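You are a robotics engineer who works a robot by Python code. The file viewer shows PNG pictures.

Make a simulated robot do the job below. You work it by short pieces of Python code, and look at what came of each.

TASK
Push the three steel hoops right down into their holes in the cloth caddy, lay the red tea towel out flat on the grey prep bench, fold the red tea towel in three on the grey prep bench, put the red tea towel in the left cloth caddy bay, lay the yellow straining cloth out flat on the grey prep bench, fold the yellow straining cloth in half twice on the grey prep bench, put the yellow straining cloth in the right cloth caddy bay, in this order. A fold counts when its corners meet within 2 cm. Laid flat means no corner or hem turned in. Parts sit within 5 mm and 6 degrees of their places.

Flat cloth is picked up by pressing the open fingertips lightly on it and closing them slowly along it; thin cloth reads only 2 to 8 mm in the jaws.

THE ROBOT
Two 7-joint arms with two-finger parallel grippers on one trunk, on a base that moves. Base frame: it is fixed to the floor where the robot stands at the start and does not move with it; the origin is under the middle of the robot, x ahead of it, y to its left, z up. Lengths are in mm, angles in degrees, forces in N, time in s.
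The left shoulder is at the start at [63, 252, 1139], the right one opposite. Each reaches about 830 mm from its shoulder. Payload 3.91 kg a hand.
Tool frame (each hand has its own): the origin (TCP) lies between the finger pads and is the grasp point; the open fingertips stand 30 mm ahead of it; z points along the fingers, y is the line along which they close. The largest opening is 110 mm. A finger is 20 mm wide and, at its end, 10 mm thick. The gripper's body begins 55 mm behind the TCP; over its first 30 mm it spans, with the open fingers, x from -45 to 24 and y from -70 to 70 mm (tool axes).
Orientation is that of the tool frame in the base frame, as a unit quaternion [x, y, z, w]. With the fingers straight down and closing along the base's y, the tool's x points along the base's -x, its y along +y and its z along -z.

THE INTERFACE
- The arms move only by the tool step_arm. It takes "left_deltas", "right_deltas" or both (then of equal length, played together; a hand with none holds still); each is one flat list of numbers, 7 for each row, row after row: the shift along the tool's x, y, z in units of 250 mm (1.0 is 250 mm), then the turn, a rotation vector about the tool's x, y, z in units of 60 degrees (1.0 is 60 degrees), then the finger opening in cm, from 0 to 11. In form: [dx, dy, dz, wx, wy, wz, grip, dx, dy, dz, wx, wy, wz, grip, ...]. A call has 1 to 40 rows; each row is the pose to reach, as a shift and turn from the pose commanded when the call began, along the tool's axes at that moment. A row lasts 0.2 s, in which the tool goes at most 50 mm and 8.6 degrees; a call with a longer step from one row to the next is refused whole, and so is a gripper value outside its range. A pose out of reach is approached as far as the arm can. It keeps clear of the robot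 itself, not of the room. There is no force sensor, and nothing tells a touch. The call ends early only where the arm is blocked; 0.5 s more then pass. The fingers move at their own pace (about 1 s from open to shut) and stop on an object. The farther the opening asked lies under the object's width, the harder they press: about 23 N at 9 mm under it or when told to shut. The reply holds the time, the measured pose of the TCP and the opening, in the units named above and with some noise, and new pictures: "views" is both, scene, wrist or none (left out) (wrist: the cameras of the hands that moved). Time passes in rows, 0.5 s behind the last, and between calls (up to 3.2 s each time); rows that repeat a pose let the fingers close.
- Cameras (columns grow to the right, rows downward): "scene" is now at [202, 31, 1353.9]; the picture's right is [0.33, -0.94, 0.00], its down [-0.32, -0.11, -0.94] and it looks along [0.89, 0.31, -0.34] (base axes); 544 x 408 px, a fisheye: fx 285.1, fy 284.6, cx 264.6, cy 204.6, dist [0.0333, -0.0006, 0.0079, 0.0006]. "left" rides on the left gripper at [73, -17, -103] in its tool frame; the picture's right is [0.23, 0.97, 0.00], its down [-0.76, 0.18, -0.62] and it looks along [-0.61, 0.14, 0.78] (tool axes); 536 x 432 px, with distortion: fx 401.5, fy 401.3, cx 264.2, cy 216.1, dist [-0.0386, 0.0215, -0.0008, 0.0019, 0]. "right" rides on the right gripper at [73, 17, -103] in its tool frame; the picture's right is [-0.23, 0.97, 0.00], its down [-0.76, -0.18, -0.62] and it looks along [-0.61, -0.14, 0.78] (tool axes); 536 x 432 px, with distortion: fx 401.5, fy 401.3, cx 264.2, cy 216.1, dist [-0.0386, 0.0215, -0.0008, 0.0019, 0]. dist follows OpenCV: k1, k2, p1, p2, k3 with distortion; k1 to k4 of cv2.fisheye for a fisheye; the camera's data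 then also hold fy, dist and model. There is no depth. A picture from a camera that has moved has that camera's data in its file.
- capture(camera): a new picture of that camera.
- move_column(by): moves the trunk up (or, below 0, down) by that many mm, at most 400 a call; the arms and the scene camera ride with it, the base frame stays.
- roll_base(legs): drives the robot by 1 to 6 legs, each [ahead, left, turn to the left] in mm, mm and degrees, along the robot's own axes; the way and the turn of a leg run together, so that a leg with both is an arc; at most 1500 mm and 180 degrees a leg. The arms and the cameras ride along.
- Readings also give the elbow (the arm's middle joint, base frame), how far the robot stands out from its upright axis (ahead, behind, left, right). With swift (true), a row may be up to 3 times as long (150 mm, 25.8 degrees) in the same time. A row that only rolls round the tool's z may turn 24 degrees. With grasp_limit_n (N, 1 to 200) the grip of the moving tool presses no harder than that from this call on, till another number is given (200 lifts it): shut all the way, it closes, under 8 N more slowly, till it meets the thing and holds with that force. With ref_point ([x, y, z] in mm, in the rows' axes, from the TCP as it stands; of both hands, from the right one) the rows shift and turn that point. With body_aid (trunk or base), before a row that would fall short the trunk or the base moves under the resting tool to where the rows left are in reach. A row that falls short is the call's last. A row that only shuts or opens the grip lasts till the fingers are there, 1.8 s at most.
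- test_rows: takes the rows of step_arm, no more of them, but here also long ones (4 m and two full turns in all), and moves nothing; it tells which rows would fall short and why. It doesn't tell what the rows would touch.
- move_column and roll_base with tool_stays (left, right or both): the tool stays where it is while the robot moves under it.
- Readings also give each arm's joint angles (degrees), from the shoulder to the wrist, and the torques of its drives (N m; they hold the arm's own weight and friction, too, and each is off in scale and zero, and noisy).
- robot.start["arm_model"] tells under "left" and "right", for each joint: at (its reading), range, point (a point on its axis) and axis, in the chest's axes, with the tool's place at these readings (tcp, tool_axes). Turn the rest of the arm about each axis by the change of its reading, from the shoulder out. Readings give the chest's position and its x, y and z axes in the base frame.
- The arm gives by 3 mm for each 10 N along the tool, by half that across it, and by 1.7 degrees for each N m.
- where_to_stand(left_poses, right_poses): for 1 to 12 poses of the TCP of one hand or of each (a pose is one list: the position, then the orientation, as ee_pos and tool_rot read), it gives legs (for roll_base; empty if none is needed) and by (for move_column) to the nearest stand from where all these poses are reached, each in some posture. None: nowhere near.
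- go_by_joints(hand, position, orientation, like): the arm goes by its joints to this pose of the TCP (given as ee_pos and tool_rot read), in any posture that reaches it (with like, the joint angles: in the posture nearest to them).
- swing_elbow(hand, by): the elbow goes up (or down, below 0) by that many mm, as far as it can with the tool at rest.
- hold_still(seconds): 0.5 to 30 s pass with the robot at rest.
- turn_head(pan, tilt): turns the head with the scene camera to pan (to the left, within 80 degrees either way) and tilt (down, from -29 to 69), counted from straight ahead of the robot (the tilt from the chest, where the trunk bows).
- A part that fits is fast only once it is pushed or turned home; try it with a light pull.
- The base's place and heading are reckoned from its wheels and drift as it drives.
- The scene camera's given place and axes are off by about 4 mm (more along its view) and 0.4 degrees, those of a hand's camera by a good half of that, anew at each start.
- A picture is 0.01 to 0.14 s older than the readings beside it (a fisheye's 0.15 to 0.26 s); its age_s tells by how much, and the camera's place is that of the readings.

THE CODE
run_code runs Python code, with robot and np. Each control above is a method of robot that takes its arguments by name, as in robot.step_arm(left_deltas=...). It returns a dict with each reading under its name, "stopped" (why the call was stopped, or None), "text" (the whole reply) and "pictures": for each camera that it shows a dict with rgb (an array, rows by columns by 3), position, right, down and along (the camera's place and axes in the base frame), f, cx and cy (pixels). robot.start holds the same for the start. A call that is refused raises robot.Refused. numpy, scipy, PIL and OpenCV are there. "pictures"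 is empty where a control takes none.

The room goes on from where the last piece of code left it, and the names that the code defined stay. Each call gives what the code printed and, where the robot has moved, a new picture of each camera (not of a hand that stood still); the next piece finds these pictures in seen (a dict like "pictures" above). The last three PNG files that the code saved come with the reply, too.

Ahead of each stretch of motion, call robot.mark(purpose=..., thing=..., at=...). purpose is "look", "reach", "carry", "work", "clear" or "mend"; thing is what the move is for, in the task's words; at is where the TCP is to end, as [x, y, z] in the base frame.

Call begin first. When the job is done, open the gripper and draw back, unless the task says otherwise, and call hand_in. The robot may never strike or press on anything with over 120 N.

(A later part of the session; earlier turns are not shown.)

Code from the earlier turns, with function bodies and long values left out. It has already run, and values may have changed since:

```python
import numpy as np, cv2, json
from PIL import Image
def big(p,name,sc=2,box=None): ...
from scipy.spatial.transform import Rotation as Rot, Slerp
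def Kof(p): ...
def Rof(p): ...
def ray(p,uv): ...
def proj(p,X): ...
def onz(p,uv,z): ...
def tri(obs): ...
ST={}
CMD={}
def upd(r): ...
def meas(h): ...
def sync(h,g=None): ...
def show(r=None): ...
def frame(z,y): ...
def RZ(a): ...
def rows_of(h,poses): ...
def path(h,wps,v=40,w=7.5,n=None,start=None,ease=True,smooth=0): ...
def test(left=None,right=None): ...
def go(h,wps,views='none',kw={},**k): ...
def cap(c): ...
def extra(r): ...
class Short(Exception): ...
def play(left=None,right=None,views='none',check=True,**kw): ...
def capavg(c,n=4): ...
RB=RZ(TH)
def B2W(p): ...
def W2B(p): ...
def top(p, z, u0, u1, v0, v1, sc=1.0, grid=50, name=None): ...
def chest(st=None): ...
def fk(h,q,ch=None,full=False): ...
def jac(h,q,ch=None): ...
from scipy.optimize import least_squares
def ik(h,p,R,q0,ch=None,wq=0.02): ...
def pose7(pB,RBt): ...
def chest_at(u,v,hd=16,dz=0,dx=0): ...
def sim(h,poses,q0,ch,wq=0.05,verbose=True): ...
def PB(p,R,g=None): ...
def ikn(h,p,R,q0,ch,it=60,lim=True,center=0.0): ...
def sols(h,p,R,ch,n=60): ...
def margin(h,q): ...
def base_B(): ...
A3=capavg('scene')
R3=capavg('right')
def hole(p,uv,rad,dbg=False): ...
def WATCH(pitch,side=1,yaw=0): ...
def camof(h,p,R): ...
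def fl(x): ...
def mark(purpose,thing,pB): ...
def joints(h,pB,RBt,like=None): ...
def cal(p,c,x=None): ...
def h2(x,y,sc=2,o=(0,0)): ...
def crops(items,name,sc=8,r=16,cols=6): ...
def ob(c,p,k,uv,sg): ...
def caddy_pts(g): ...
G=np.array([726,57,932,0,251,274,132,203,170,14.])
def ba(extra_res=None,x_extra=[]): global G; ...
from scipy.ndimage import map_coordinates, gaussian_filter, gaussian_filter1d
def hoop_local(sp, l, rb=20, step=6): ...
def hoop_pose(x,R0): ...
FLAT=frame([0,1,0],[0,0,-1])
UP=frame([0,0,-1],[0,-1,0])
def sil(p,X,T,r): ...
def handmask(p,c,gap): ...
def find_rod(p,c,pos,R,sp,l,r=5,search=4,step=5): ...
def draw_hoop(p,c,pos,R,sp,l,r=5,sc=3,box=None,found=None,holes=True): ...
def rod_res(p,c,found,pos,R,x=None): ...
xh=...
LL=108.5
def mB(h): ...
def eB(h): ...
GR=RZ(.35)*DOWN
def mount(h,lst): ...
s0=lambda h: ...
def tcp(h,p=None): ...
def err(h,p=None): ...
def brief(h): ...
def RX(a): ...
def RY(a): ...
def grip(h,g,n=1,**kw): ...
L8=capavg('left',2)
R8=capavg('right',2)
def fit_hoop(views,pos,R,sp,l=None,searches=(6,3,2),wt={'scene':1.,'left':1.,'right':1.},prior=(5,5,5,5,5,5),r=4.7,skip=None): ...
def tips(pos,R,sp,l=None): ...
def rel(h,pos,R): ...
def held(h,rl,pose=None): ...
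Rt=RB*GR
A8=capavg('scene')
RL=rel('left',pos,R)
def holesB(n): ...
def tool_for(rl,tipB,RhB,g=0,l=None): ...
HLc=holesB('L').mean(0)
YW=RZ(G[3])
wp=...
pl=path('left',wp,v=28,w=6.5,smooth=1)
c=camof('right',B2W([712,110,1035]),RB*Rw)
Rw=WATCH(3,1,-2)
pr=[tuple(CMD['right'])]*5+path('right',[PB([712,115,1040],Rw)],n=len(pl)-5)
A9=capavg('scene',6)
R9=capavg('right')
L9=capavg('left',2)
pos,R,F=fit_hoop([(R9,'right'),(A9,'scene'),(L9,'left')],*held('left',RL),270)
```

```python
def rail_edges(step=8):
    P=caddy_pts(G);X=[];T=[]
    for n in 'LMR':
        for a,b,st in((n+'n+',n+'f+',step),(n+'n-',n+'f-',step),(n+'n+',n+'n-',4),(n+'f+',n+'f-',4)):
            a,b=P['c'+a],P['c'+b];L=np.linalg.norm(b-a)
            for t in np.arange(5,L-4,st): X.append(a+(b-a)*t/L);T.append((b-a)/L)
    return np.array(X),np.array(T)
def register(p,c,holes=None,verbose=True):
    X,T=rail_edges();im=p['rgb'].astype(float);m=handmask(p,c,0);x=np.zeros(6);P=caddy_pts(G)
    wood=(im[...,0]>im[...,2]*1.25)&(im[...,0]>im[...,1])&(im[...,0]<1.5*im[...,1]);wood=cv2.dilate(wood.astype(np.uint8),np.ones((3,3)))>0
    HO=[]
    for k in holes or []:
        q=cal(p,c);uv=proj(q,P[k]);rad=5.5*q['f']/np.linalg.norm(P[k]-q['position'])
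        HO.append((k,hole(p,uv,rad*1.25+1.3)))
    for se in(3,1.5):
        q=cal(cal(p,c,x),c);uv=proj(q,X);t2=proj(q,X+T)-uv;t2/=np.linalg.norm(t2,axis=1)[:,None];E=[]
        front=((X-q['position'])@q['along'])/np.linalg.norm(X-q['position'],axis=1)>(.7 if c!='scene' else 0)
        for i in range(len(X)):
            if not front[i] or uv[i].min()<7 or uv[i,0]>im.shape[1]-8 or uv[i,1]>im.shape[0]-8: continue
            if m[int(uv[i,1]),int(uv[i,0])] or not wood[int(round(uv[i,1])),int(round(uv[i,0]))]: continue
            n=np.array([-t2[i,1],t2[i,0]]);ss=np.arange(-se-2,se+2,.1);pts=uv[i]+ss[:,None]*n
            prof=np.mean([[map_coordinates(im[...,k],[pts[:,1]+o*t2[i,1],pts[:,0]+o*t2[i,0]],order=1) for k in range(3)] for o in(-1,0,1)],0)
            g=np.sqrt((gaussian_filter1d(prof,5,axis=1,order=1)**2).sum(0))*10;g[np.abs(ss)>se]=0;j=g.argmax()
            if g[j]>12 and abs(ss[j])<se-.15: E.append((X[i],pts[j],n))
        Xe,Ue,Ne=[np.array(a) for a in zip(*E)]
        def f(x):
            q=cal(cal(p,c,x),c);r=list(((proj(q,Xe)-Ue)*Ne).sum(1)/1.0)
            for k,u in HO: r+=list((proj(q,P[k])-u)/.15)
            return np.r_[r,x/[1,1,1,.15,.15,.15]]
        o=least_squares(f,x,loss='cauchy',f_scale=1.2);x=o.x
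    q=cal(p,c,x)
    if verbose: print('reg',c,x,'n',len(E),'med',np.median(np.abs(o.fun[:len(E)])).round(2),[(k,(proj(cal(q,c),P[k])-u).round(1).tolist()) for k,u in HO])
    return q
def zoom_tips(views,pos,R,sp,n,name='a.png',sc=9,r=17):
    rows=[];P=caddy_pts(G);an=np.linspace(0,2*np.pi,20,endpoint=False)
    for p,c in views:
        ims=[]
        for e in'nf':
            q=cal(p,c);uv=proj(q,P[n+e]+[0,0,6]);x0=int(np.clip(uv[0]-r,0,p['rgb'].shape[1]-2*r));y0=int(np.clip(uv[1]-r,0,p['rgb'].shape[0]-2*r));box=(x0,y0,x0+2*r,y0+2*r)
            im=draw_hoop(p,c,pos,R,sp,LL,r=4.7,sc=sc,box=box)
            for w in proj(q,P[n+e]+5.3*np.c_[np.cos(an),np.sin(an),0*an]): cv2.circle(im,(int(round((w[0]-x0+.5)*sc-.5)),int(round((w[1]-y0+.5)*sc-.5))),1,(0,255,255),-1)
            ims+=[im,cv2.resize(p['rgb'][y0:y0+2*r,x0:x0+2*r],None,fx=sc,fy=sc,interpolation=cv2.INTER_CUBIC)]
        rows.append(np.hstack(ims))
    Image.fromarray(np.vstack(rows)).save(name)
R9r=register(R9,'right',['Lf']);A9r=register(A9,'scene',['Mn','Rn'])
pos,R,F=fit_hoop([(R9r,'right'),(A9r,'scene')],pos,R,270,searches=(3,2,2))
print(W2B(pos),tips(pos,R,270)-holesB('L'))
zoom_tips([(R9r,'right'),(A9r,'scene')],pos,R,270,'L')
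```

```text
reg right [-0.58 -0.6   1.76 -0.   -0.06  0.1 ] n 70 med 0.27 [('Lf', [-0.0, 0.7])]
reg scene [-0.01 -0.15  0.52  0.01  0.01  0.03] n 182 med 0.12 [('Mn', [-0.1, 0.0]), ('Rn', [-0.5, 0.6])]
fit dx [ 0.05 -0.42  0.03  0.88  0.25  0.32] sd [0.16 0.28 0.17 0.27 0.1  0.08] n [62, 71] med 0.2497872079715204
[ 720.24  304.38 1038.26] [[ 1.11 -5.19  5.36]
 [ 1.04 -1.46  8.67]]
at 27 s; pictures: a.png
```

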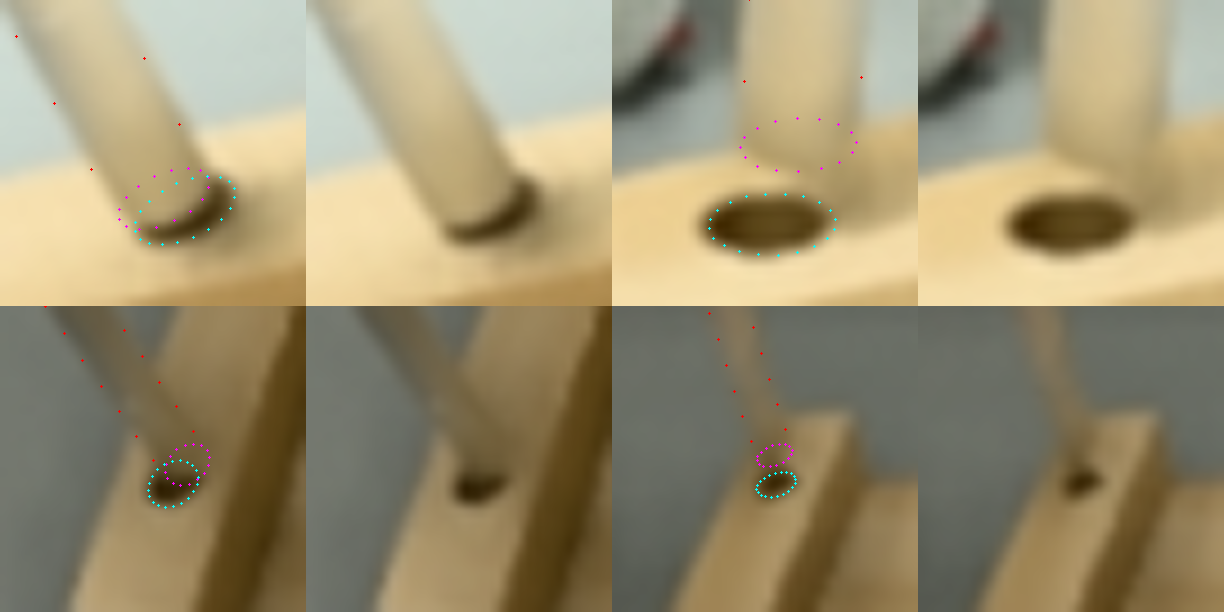

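```python
LL=109.5
def look_hoop(h,w,rl,n,sp,sholes,wholes=(),name='a.png'):
    A=register(capavg('scene',6),'scene',list(sholes));W=register(capavg(w),w,list(wholes))
    V=[(W,w),(A,'scene')]
    pos,R,F=fit_hoop(V,*held(h,rl),sp,searches=(4,2,2),prior=(3,3,3,1.5,1.5,1.5))
    print('tips-holes',tips(pos,R,sp)-holesB(n),'tilt',np.degrees((RB.inv()*R*(YW*UP).inv()).as_rotvec()))
    zoom_tips(V,pos,R,sp,n,name);return pos,R,V
RL=rel('left',pos,R)
go('left',[tool_for(RL,HLc+[0,0,2.5],YW*UP)],n=3);brief('left')
pos,R,V=look_hoop('left','right',RL,'L',270,['Mn'])
```

```text
left at [ 720.96  331.36 1032.94] err [ 0.07 -1.17 -0.72] [ 0.17 -0.29  0.  ] gap 8.8 tq [24.2, 7.91, 5.84, 3.22, 1.7, 0.45, 0.01]
reg scene [ 0.24 -0.2   0.04 -0.01  0.01  0.01] n 183 med 0.15 [('Mn', [-0.1, 0.1])]
reg right [-0.3  -0.5   0.95 -0.   -0.06  0.11] n 70 med 0.18 []
fit dx [-0.58  0.4  -1.21 -0.09 -0.17 -0.29] sd [0.18 0.31 0.17 0.28 0.1  0.07] n [67, 68] med 0.22791931402407625
tips-holes [[-0.25  0.89  0.89]
 [-0.25 -0.45  1.7 ]] tilt [-0.09 -0.17 -0.29]
at 28 s; pictures: scene, left, a.png
```

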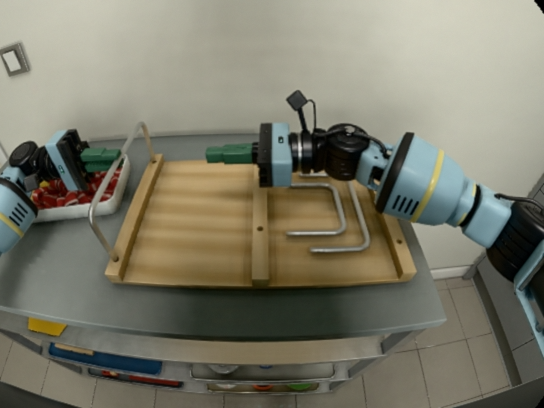

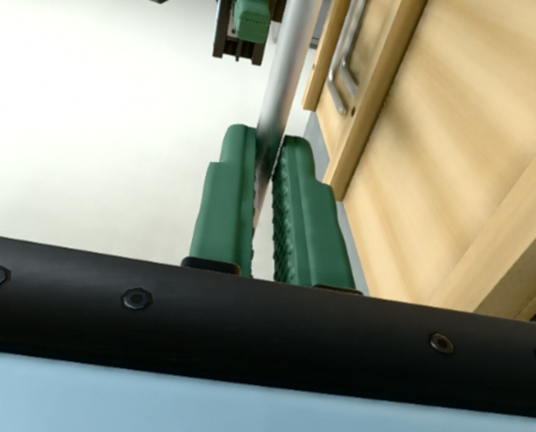

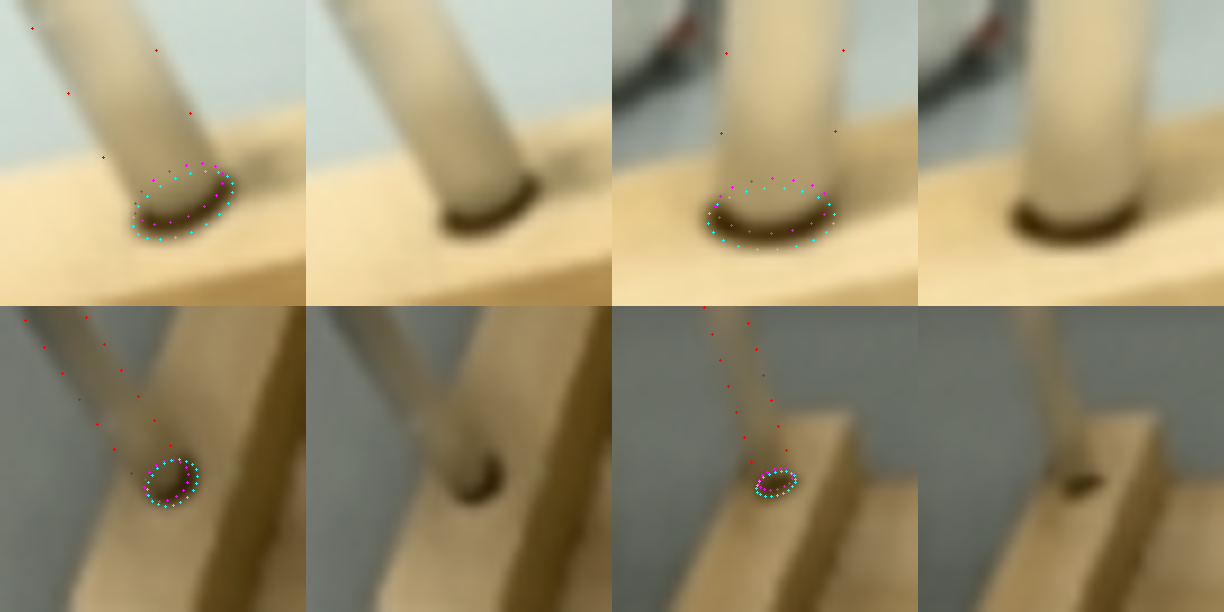

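```python
RL=rel('left',pos,R)
def force(h,tq,tq0):
    J=jac(h,ST[h+'_joint angles']);w=np.linalg.lstsq(J.T,np.array(tq)-np.array(tq0),rcond=None)[0];return W2B(w[:3]),W2B(w[3:])
tq0=ST['left_joint torques']
mark('work','large steel hoop',[721,331,1012])
play(left=[tool_for(RL,HLc+[0,0,z],YW*UP) for z in(.5,-1.5,-4)]);brief('left');print(force('left',ST['left_joint torques'],tq0))
pos,R,V=look_hoop('left','right',RL,'L',270,['Mn'])
```

```text
left at [ 722.04  332.41 1029.24] err [0.71 0.28 0.83] [ 0.11  0.12 -0.25] gap 8.8 tq [26.06, 8.06, 5.66, 3.14, 1.65, 0.18, 0.02]
(array([7.26, 1.87, 2.14]), array([ 0.82,  0.2 , -1.7 ]))
reg scene [ 0.23 -0.18  0.06  0.01  0.02 -0.  ] n 184 med 0.13 [('Mn', [-0.1, 0.1])]
reg right [-0.29 -0.54  1.03 -0.01 -0.05  0.1 ] n 69 med 0.22 []
fit dx [ 0.19 -0.03  0.41 -0.16  0.41 -0.24] sd [0.16 0.41 0.17 0.39 0.08 0.08] n [74, 67] med 0.2864449310455192
tips-holes [[-0.6   0.23 -2.62]
 [-0.6  -0.91 -4.56]] tilt [-0.16  0.41 -0.24]
at 29 s; pictures: scene, left, a.png
```

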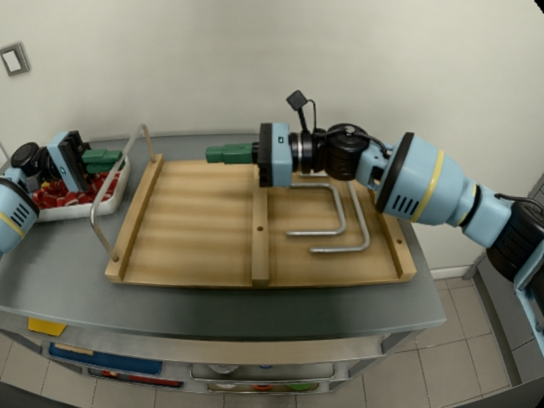

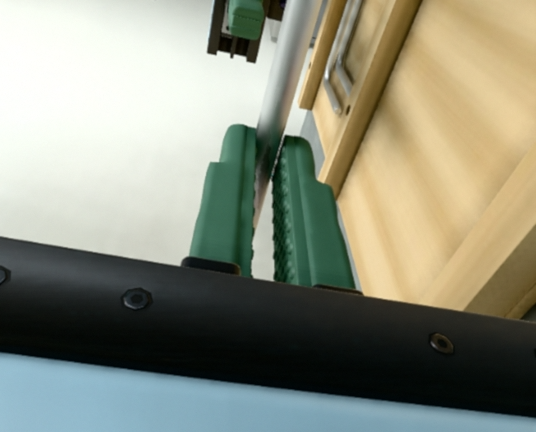

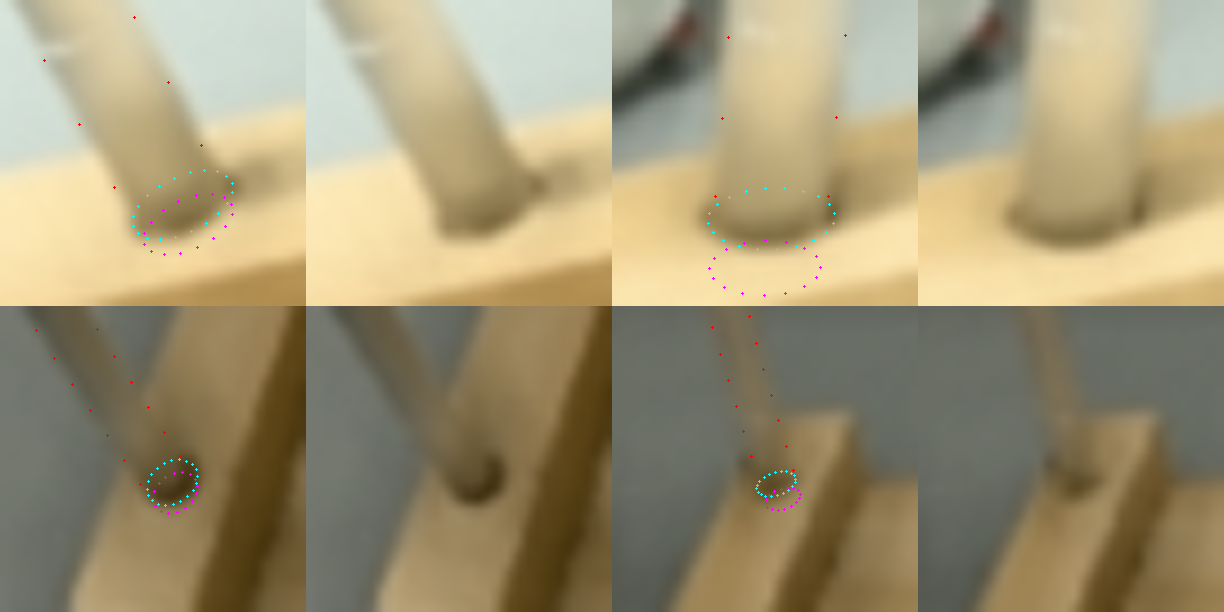

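```python
play(left=[tool_for(RL,HLc+[0,0,z],YW*RY(-.15)*UP) for z in(-8,-12,-16,-19)]);brief('left');print(force('left',ST['left_joint torques'],tq0))
pos,R,V=look_hoop('left','right',RL,'L',270,['Mn'])
```

```text
left at [ 721.57  332.01 1014.87] err [ 0.52 -0.12  1.46] [ 0.02  0.14 -0.25] gap 8.8 tq [25.05, 7.88, 5.87, 3.72, 1.62, 0.19, 0.06]
(array([ 0.7 , -0.21,  1.62]), array([ 0.47,  0.08, -0.39]))
reg scene [ 0.3  -0.2   0.03  0.    0.02  0.  ] n 182 med 0.13 [('Mn', [-0.1, 0.1])]
reg right [-0.3  -0.53  0.95 -0.01 -0.06  0.11] n 69 med 0.2 []
fit dx [-0.39  2.04  0.66 -1.61 -0.05  0.03] sd [0.17 0.46 0.18 0.44 0.06 0.1 ] n [82, 72] med 0.33919329947417154
tips-holes [[ -0.29  -1.12 -18.74]
 [ -0.29  -0.96 -17.84]] tilt [-1.61 -0.2   0.03]
at 30 s; pictures: scene, left, a.png
```

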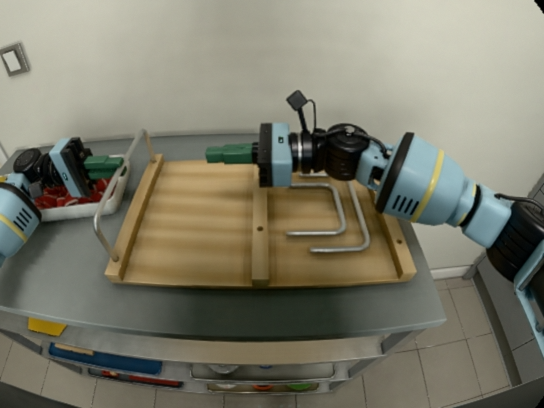

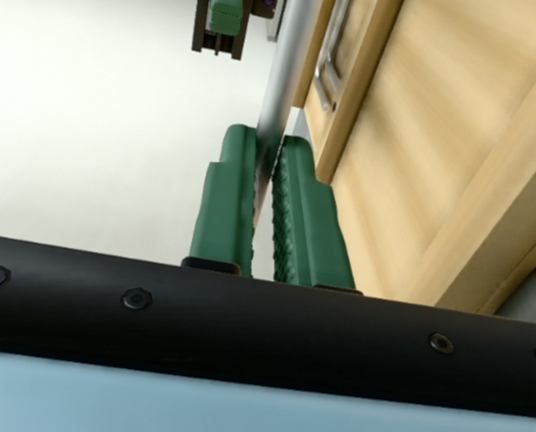

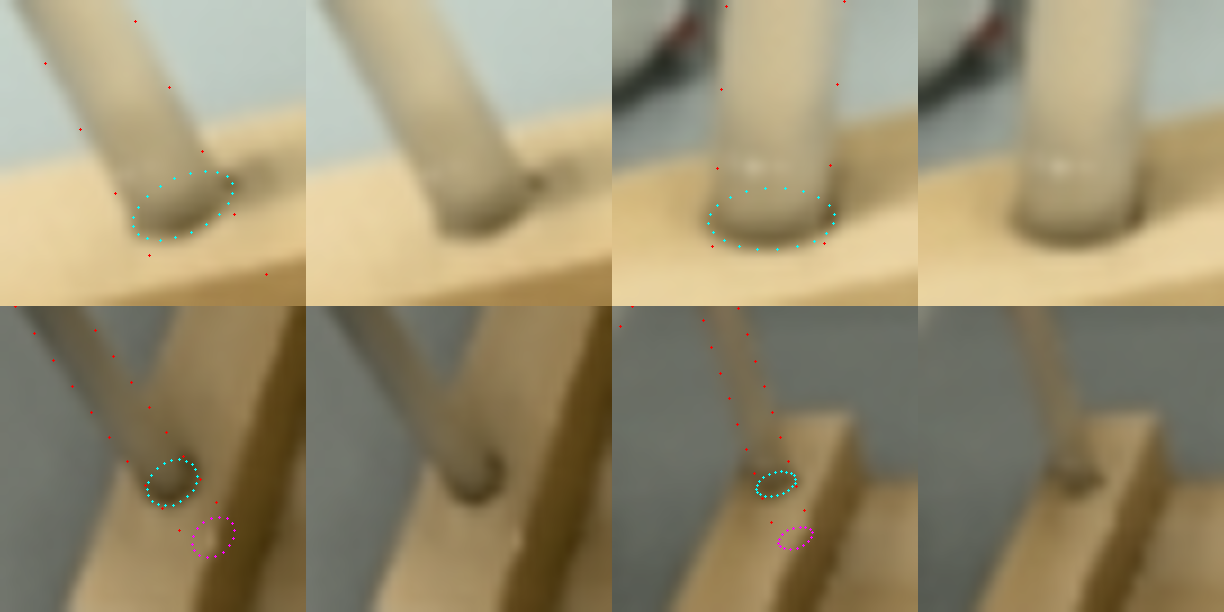

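```python
for zs in((-22,-25),(-28,)):
    play(left=[tool_for(RL,HLc+[0,0,z],YW*RY(-.15)*UP) for z in zs]);brief('left');print(force('left',ST['left_joint torques'],tq0))
pos,R,V=look_hoop('left','right',(RL[0]+[0,-2.5,0],RL[1]),'L',270,['Mn'])
```

```text
left at [ 720.87  332.29 1009.75] err [-0.18  0.16  2.35] [-0.13 -0.11 -0.13] gap 8.8 tq [23.05, 7.81, 4.66, 2.95, 0.54, 0.01, -0.02]
(array([ 1.83,  0.27, -2.78]), array([ 0.57, -0.07, -0.63]))
left at [ 722.59  331.05 1010.37] err [ 1.54 -1.08  5.96] [-0.56 -0.15 -0.24] gap 8.8 tq [17.49, 7.05, 3.07, 2.41, -1.07, -0.45, -0.04]
(array([ -7.25,  -1.99, -11.48]), array([-0.23, -0.5 ,  1.01]))
reg scene [ 0.05 -0.27  0.62  0.    0.02  0.01] n 180 med 0.12 [('Mn', [-0.2, 0.0])]
reg right [-0.41 -1.26  1.75  0.01 -0.07  0.12] n 68 med 0.21 []
fit dx [-0.51  0.7   3.25 -0.56 -0.13 -0.08] sd [0.14 0.26 0.12 0.33 0.05 0.08] n [81, 67] med 0.20253784674265637
tips-holes [[ -0.27  -0.26 -22.88]
 [ -0.27  -0.61 -21.6 ]] tilt [-0.56 -0.28 -0.07]
at 31 s; pictures: scene, left, a.png
```

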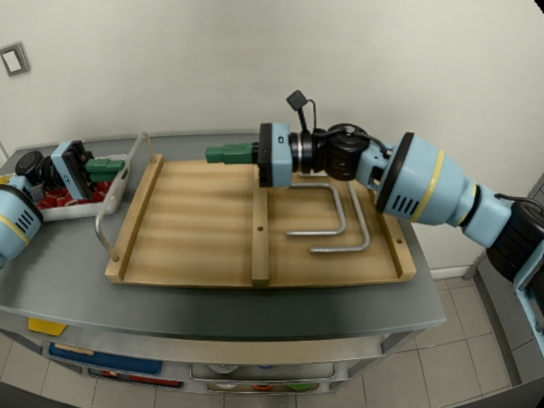

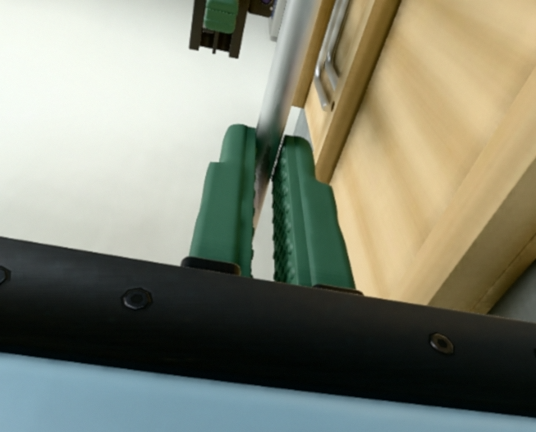

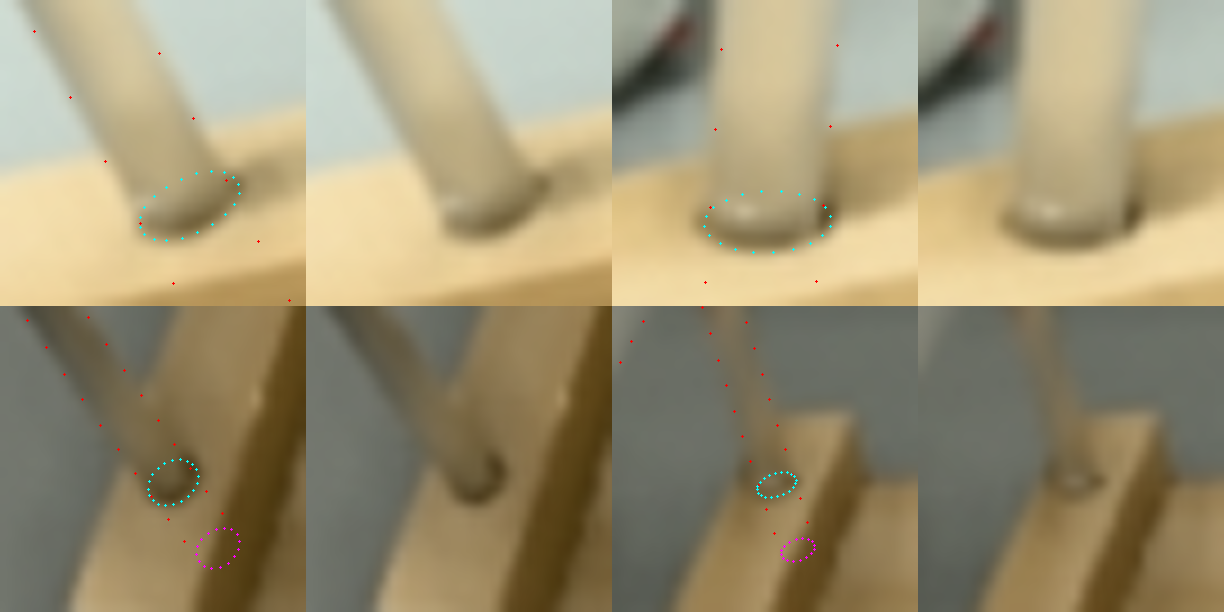

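```python
play(left=[tool_for(RL,HLc+[0,0,z],YW*RY(-.15)*UP) for z in (-30.5,-33)]);brief('left');print(force('left',ST['left_joint torques'],tq0))
RLn=rel('left',pos,R)
pos,R,V=look_hoop('left','right',(RLn[0]+[0,0,0],RLn[1]),'L',270,['Mn'])
```

```text
left at [ 721.14  332.9  1009.68] err [ 0.1   0.78 10.27] [-1.2  -0.28 -0.09] gap 8.9 tq [11.23, 7.1, -0.12, 0.83, -4.06, -0.61, -0.09]
(array([-12.11,  -3.48, -22.6 ]), array([ 0.13, -0.79,  2.22]))
reg scene [-0.09 -0.23  0.63  0.    0.01 -0.03] n 182 med 0.1 [('Mn', [-0.1, 0.0])]
reg right [-0.38 -1.26  1.64  0.02 -0.07  0.12] n 69 med 0.21 []
fit dx [ 0.04 -0.86  0.29  0.96  0.05  0.02] sd [0.12 0.24 0.11 0.27 0.05 0.07] n [81, 69] med 0.15057640472597422
tips-holes [[ -0.32   0.7  -22.49]
 [ -0.32   0.41 -21.4 ]] tilt [ 0.4  -0.23 -0.06]
at 32 s; pictures: scene, a.png
```

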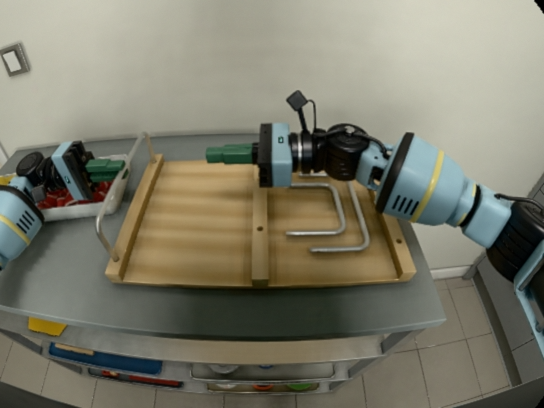

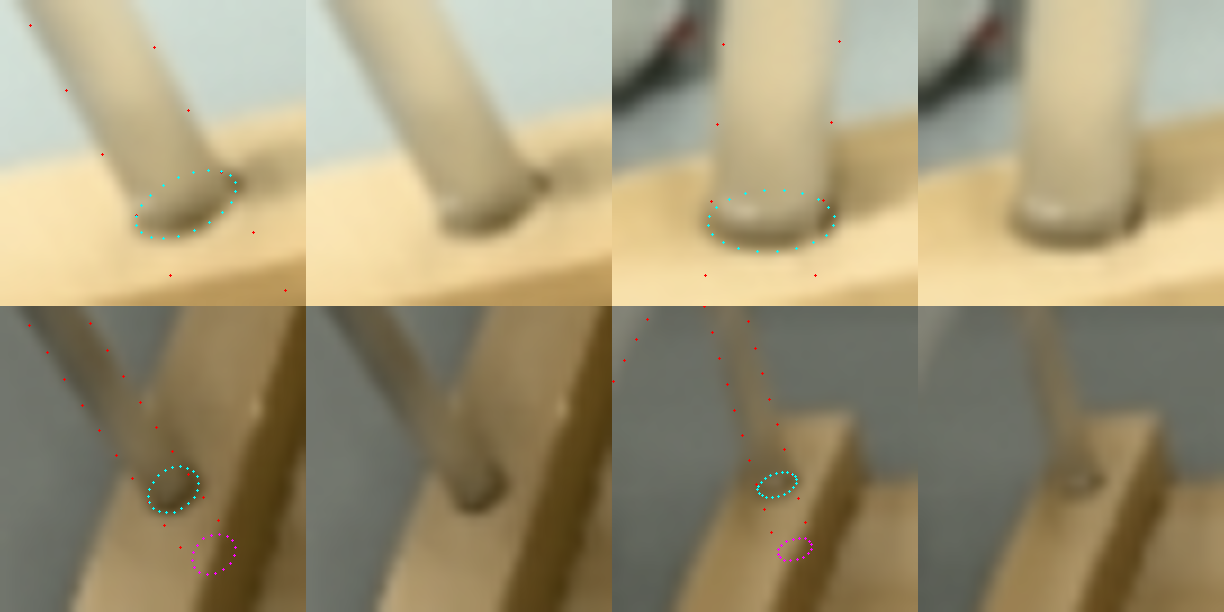

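```python
play(left=[tool_for(RL,HLc+[0,0,z],YW*RY(-.15)*UP) for z in (-27,-21,-17.5)]);brief('left');print(force('left',ST['left_joint torques'],tq0))
RLn=rel('left',pos,R)
pos,R,V=look_hoop('left','right',RLn,'L',270,['Mn'])
```

```text
left at [ 721.59  332.55 1012.81] err [ 0.55  0.43 -2.09] [ 0.18  0.03 -0.21] gap 8.8 tq [25.88, 8.24, 6.1, 3.64, 1.91, 0.27, 0.05]
(array([2.09, 0.64, 2.9 ]), array([ 0.6 ,  0.17, -0.65]))
reg scene [ 0.21 -0.56 -0.87  0.04  0.01 -0.  ] n 180 med 0.14 [('Mn', [-0.1, 0.1])]
reg right [-0.15 -0.44  2.21 -0.02 -0.02  0.06] n 66 med 0.21 []
fit dx [ 0.24  2.09 -1.69 -1.66  0.08  0.19] sd [0.17 0.35 0.18 0.35 0.08 0.1 ] n [70, 67] med 0.25526672110316795
tips-holes [[ -0.22  -0.84 -23.95]
 [ -0.22  -0.23 -23.28]] tilt [-1.26 -0.15  0.13]
at 33 s; pictures: scene, left, a.png
```

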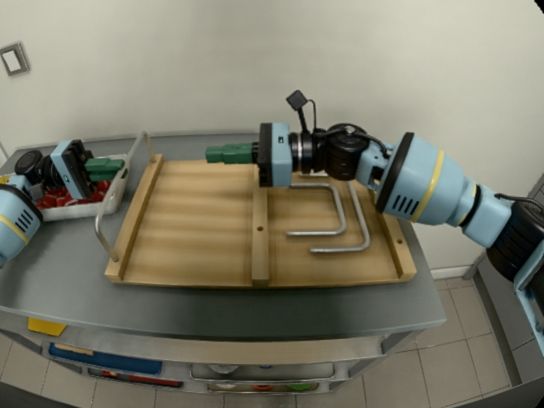

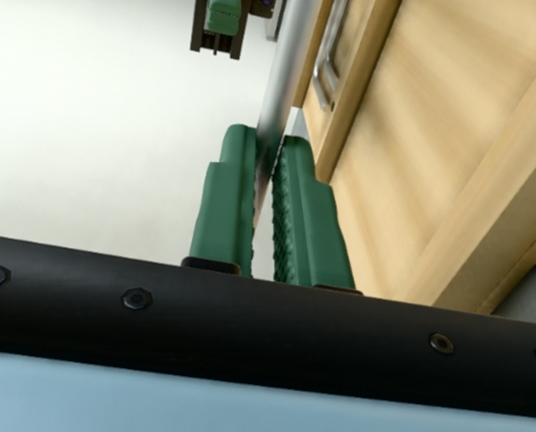

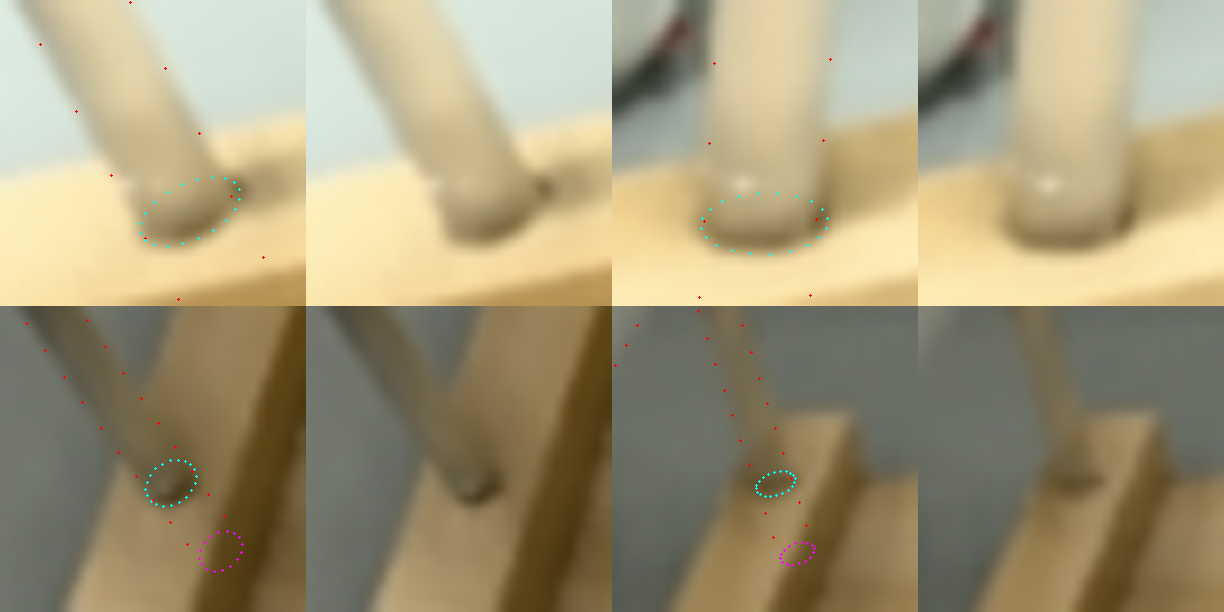

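```python
def marks(w,n,name,extra_=()):
    W=register(capavg(w),w,[],verbose=False);q=cal(W,w);P=caddy_pts(G);ims=[]
    for e in'nf':
        uv=proj(q,P[n+e]+[0,0,5]);r=15;M=np.float32([[8,0,-8*(uv[0]-r)],[0,8,-8*(uv[1]-r)]])
        im=cv2.warpAffine(W['rgb'],M,(16*r,16*r),flags=cv2.INTER_CUBIC);cv2.putText(im,name,(2,14),0,.5,(255,0,0),1);ims.append(im)
    return np.vstack(ims),W
MK=[marks('right','L','pull')[0]]
for zs in((-24,-31,-36,-39),(-42,-45)):
    play(left=[tool_for(RL,HLc+[0,0,z],YW*RY(-.15)*UP) for z in zs]);brief('left');print(force('left',ST['left_joint torques'],tq0))
    MK.append(marks('right','L',str(zs[-1]))[0])
    if tcp('left')[0][2]<1007.8: break
Image.fromarray(np.hstack(MK)).save('a.png')
```

```text
left at [ 720.43  332.85 1009.95] err [-0.62  0.72 16.54] [-2.12 -0.6  -0.11] gap 9.3 tq [2.61, 7.01, -3.29, -0.6, -7.85, -0.84, -0.15]
(array([-23.98,  -6.53, -36.39]), array([ 0.13, -1.34,  4.8 ]))
left at [ 720.91  331.95 1008.63] err [-0.14 -0.18 21.22] [-3.12 -0.8  -0.18] gap 9.4 tq [-5.32, 6.88, -7.22, -2.4, -11.82, -0.75, -0.25]
(array([-31.8, -10. , -49.8]), array([ 0.79, -1.64,  6.87]))
at 35 s; pictures: scene, left, a.png
```

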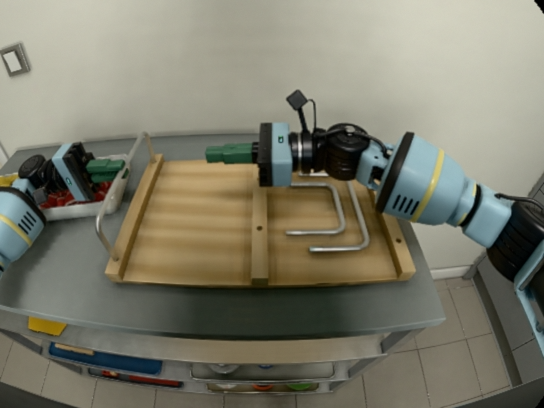

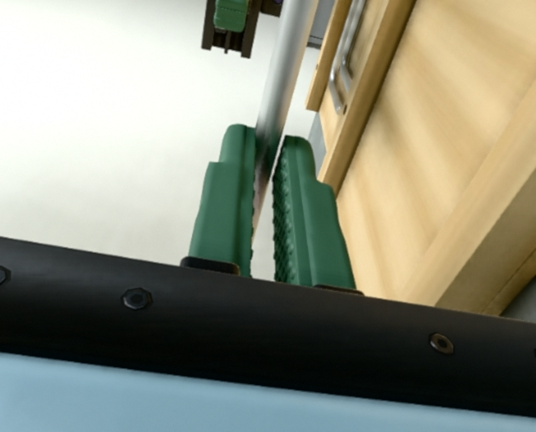

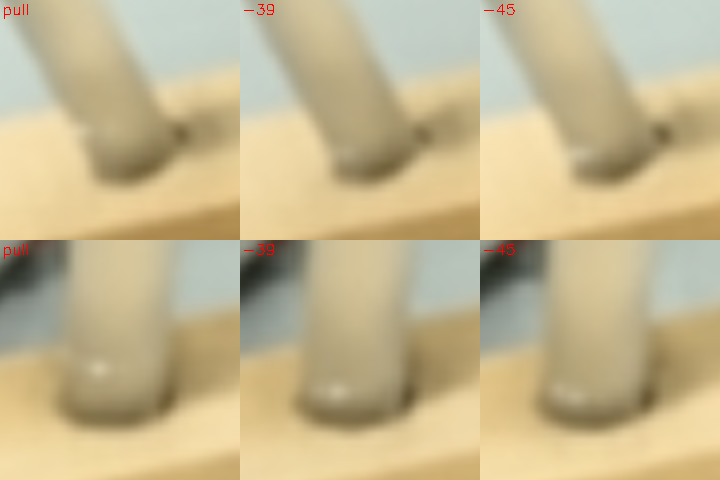

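```python
play(left=[tool_for(RL,HLc+[0,0,z],YW*RY(-.15)*UP) for z in (-36,-27,-20,-16)]);brief('left');print(force('left',ST['left_joint torques'],tq0))
MK.append(marks('right','L','pull2')[0])
Image.fromarray(np.hstack(MK)).save('a.png')
```

```text
left at [ 721.28  332.35 1016.62] err [0.24 0.23 0.21] [ 0.02  0.17 -0.22] gap 8.9 tq [24.58, 7.52, 5.95, 3.34, 1.85, 0.34, 0.02]
(array([1.63, 0.04, 0.38]), array([-0.08,  0.01, -0.44]))
at 36 s; pictures: scene, left, a.png
```

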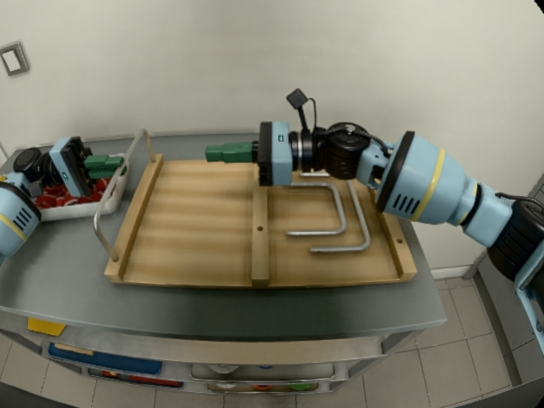

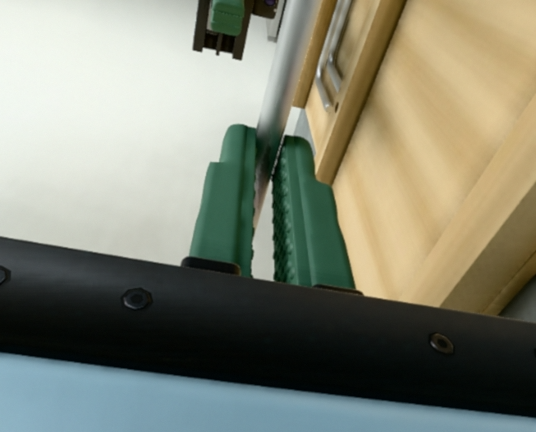

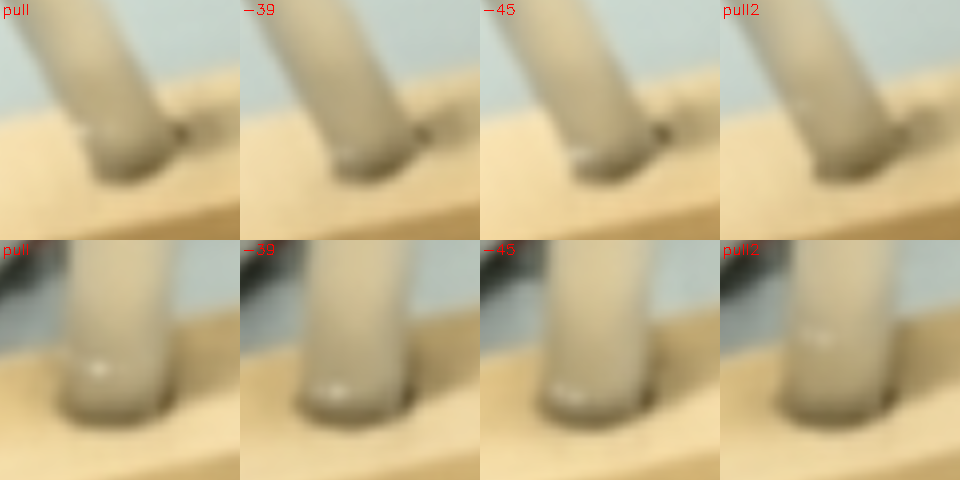

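```python
mark('mend','large steel hoop',[721,332,1036])
play(left=[tool_for(RL,HLc+[0,0,z],YW*UP) for z in (-10,-3,3,6,3)]);brief('left')
pos,R,V=look_hoop('left','right',RL,'L',270,['Mn'])
```

```text
left at [ 722.57  333.94 1036.6 ] err [1.24 1.81 1.19] [ 0.01 -0.1  -0.18] gap 8.9 tq [24.91, 8.13, 6.26, 3.6, 1.95, 0.42, 0.03]
reg scene [ 0.16 -0.11  0.12  0.02  0.03  0.04] n 182 med 0.13 [('Mn', [-0.1, 0.1])]
reg right [-0.43 -0.4   1.56 -0.02 -0.07  0.  ] n 69 med 0.2 []
fit dx [ 0.32 -0.02  0.59  0.45  0.06  0.11] sd [0.15 0.33 0.19 0.3  0.11 0.07] n [66, 69] med 0.2209323597044445
tips-holes [[0.2  0.6  3.74]
 [0.2  1.1  3.46]] tilt [0.45 0.06 0.11]
at 37 s; pictures: scene, left, a.png
```

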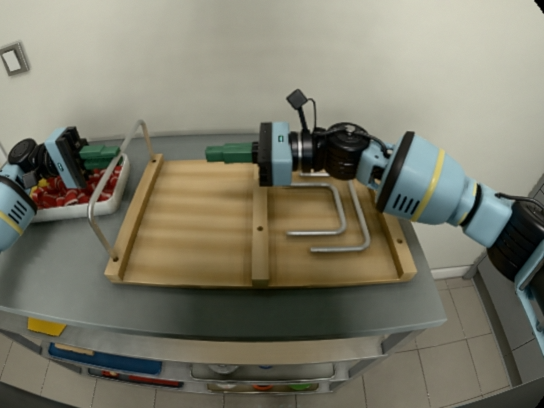

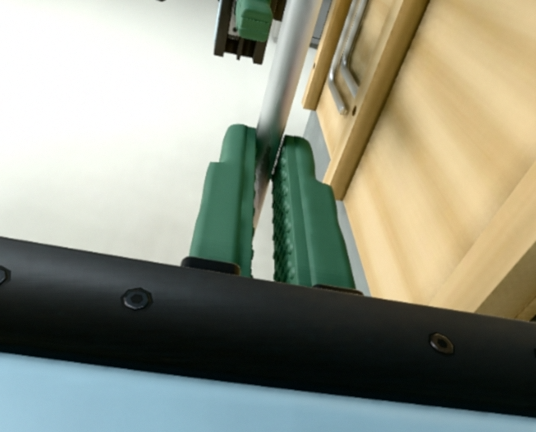

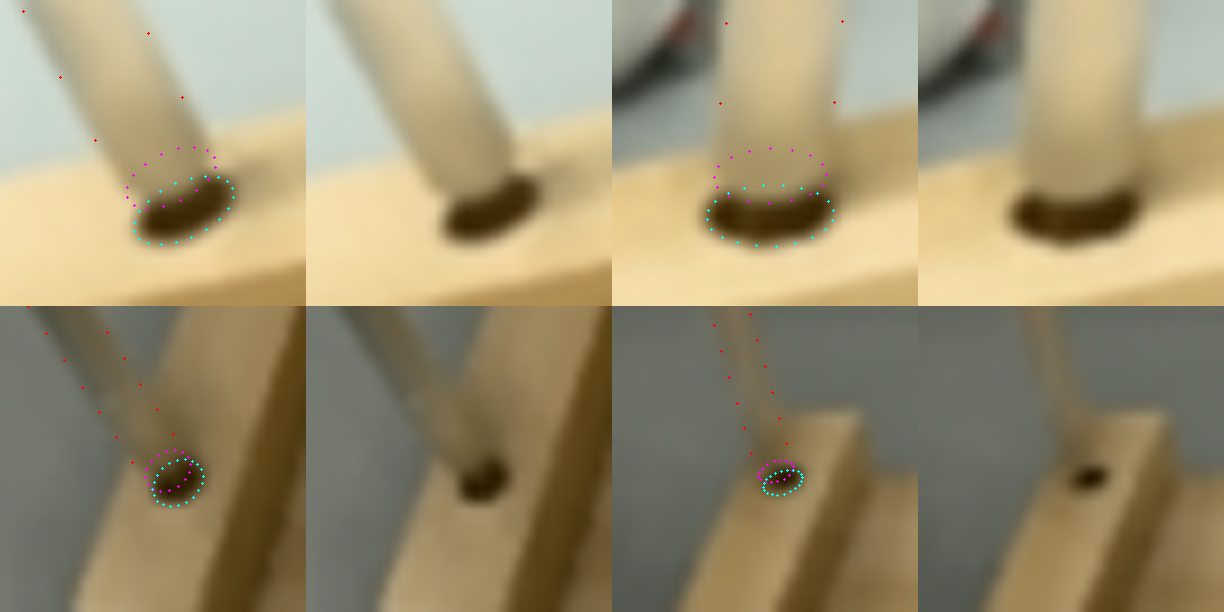

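```python
RL=rel('left',pos,R)
mark('work','large steel hoop',[721,332,1009])
play(left=[tool_for(RL,HLc+[0,0,z],YW*UP) for z in (1,-1.5,-4)]);brief('left');f=force('left',ST['left_joint torques'],tq0);print(f)
if f[0][2]>-5:
    play(left=[tool_for(RL,HLc+[0,0,z],YW*UP) for z in (-11,-18,-25,-32,-32)]);brief('left');print(force('left',ST['left_joint torques'],tq0))
    MK=[marks('right','L','press')[0]]
    play(left=[tool_for(RL,HLc+[0,0,z],YW*UP) for z in (-24,-19,-17)]);brief('left');print(force('left',ST['left_joint torques'],tq0))
    MK.append(marks('right','L','pull')[0])
    Image.fromarray(np.hstack(MK)).save('a.png')
```

```text
left at [ 720.83  334.49 1027.82] err [-0.23  2.35  0.21] [ 0.02 -0.13 -0.14] gap 8.9 tq [24.93, 7.78, 5.99, 3.22, 1.84, 0.16, 0.06]
(array([3.17, 1.16, 0.85]), array([ 0.1 ,  0.07, -0.91]))
left at [ 721.67  332.37 1010.14] err [ 0.61  0.23 10.54] [-1.09 -0.39  0.03] gap 9.0 tq [12.2, 7.4, 0.73, 1.66, -3.33, -0.5, 0.03]
(array([-16.56,  -4.47, -19.22]), array([ 0.07, -0.64,  3.04]))
left at [ 721.09  333.51 1016.22] err [0.03 1.36 1.61] [ 0.14  0.   -0.08] gap 8.9 tq [24.9, 7.44, 6.05, 2.83, 1.77, 0.34, 0.04]
(array([ 6.  ,  1.46, -0.04]), array([-0.11,  0.02, -1.25]))
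at 40 s; pictures: scene, left, a.png
```

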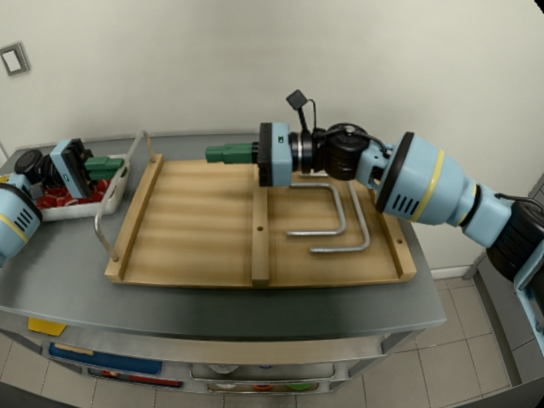

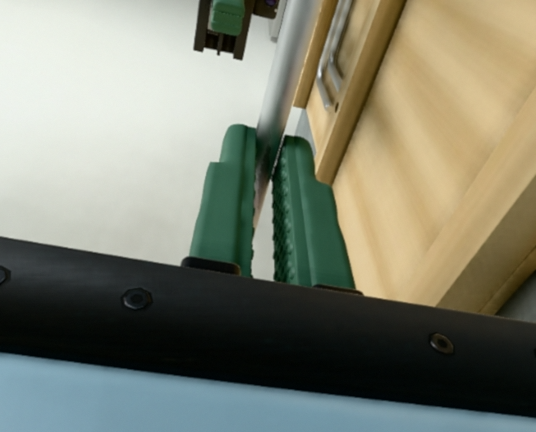

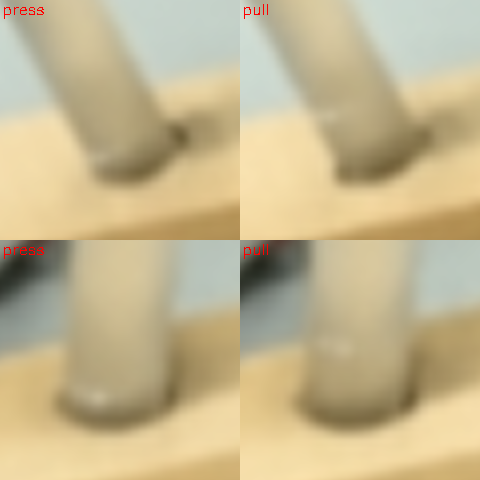

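```python
def fit_flat(views,c0,sp):
    pos,R=hoop_pose(np.r_[c0,0,0,.4],FLAT)
    pos,R,F=fit_hoop(views,pos,R,sp,searches=(6,3,2),prior=(5,5,.3,.05,.05,3))
    print(W2B(pos),np.degrees((RB.inv()*R*FLAT.inv()).as_rotvec()));return pos,R
A3r=register(A3,'scene',['Ln','Lf','Mn','Mf','Rn','Rf']);R3r=register(R3,'right',['Rn'])
pS,RS=fit_flat([(A3r,'scene'),(R3r,'right')],[727,-100,906.5],130)
pM,RM=fit_flat([(A3r,'scene'),(R3r,'right')],[725,-139,906.5],200)
mark('work','large steel hoop',[721,332,1009])
pl=[tool_for(RL,HLc+[0,0,z],YW*UP) for z in (-22,-27,-27,-23.5)]
play(left=pl);brief('left')
mark('clear','large steel hoop',[722,385,1030])
p,Rt,_=CMD['left']
play(left=[(p,Rt,30),(p+B2W([0,6,0]),Rt,34),(p+B2W([0,28,1]),Rt,40),(p+B2W([0,50,15]),Rt,50)]);brief('left')
MK.append(marks('right','L','free')[0]);Image.fromarray(np.hstack(MK)).save('b.png')
A=register(capavg('scene',6),'scene',['Mn']);W=register(capavg('right'),'right',[])
pos,R,F=fit_hoop([(W,'right'),(A,'scene')],B2W(HLc+[0,0,LL-22]),RB*YW*UP,270,searches=(3,2,2));print(tips(pos,R,270)-holesB('L'))
```

```text
reg scene [-0.02 -0.5   0.21 -0.03  0.   -0.01] n 275 med 0.2 [('Ln', [-0.1, -0.0]), ('Lf', [0.2, 0.1]), ('Mn', [-0.0, 0.1]), ('Mf', [-0.2, -0.0]), ('Rn', [-0.2, -0.1]), ('Rf', [-0.0, 0.1])]
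reg right [ 0.01 -0.18  0.79  0.02 -0.    0.01] n 70 med 0.1 [('Rn', [-0.1, -0.0])]
fit dx [ 1.35  1.48  0.35  0.    0.   -0.04] sd [0.41 0.11 0.36 0.05 0.05 0.18] n [64, 22] med 0.07565307231944798
[728.35 -98.52 906.85] [0.   0.   0.36]
fit dx [-0.74  2.06  1.    0.01 -0.74 -0.09] sd [0.21 0.07 0.28 0.05 0.13 0.08] n [80, 56] med 0.10372880671960197
[ 724.26 -136.94  907.5 ] [ 0.01 -0.74  0.31]
left at [ 722.47  331.14 1009.7 ] err [ 1.41 -1.    1.6 ] [-0.48 -0.2  -0.04] gap 8.9 tq [21.91, 8.61, 4.64, 3.15, 0.14, 0.26, 0.07]
left at [ 722.47  382.14 1023.03] err [ 1.41 -0.   -0.07] [-0.05 -0.12 -0.03] gap 49.8 tq [24.5, 9.48, 5.67, 3.36, 1.54, 0.21, 0.1]
reg scene [ 0.13 -0.17  0.08  0.    0.    0.02] n 186 med 0.14 [('Mn', [-0.2, 0.1])]
reg right [-0.03 -0.3   2.86 -0.03 -0.01  0.16] n 69 med 0.21 []
fit dx [-0.04  0.06 -0.05 -0.07 -0.25 -0.  ] sd [0.13 0.25 0.11 0.28 0.05 0.09] n [83, 87] med 0.19948241991775753
[[  0.44  -0.07 -22.64]
 [  0.44  -0.08 -21.46]]
at 43 s; pictures: scene, left, b.png
```

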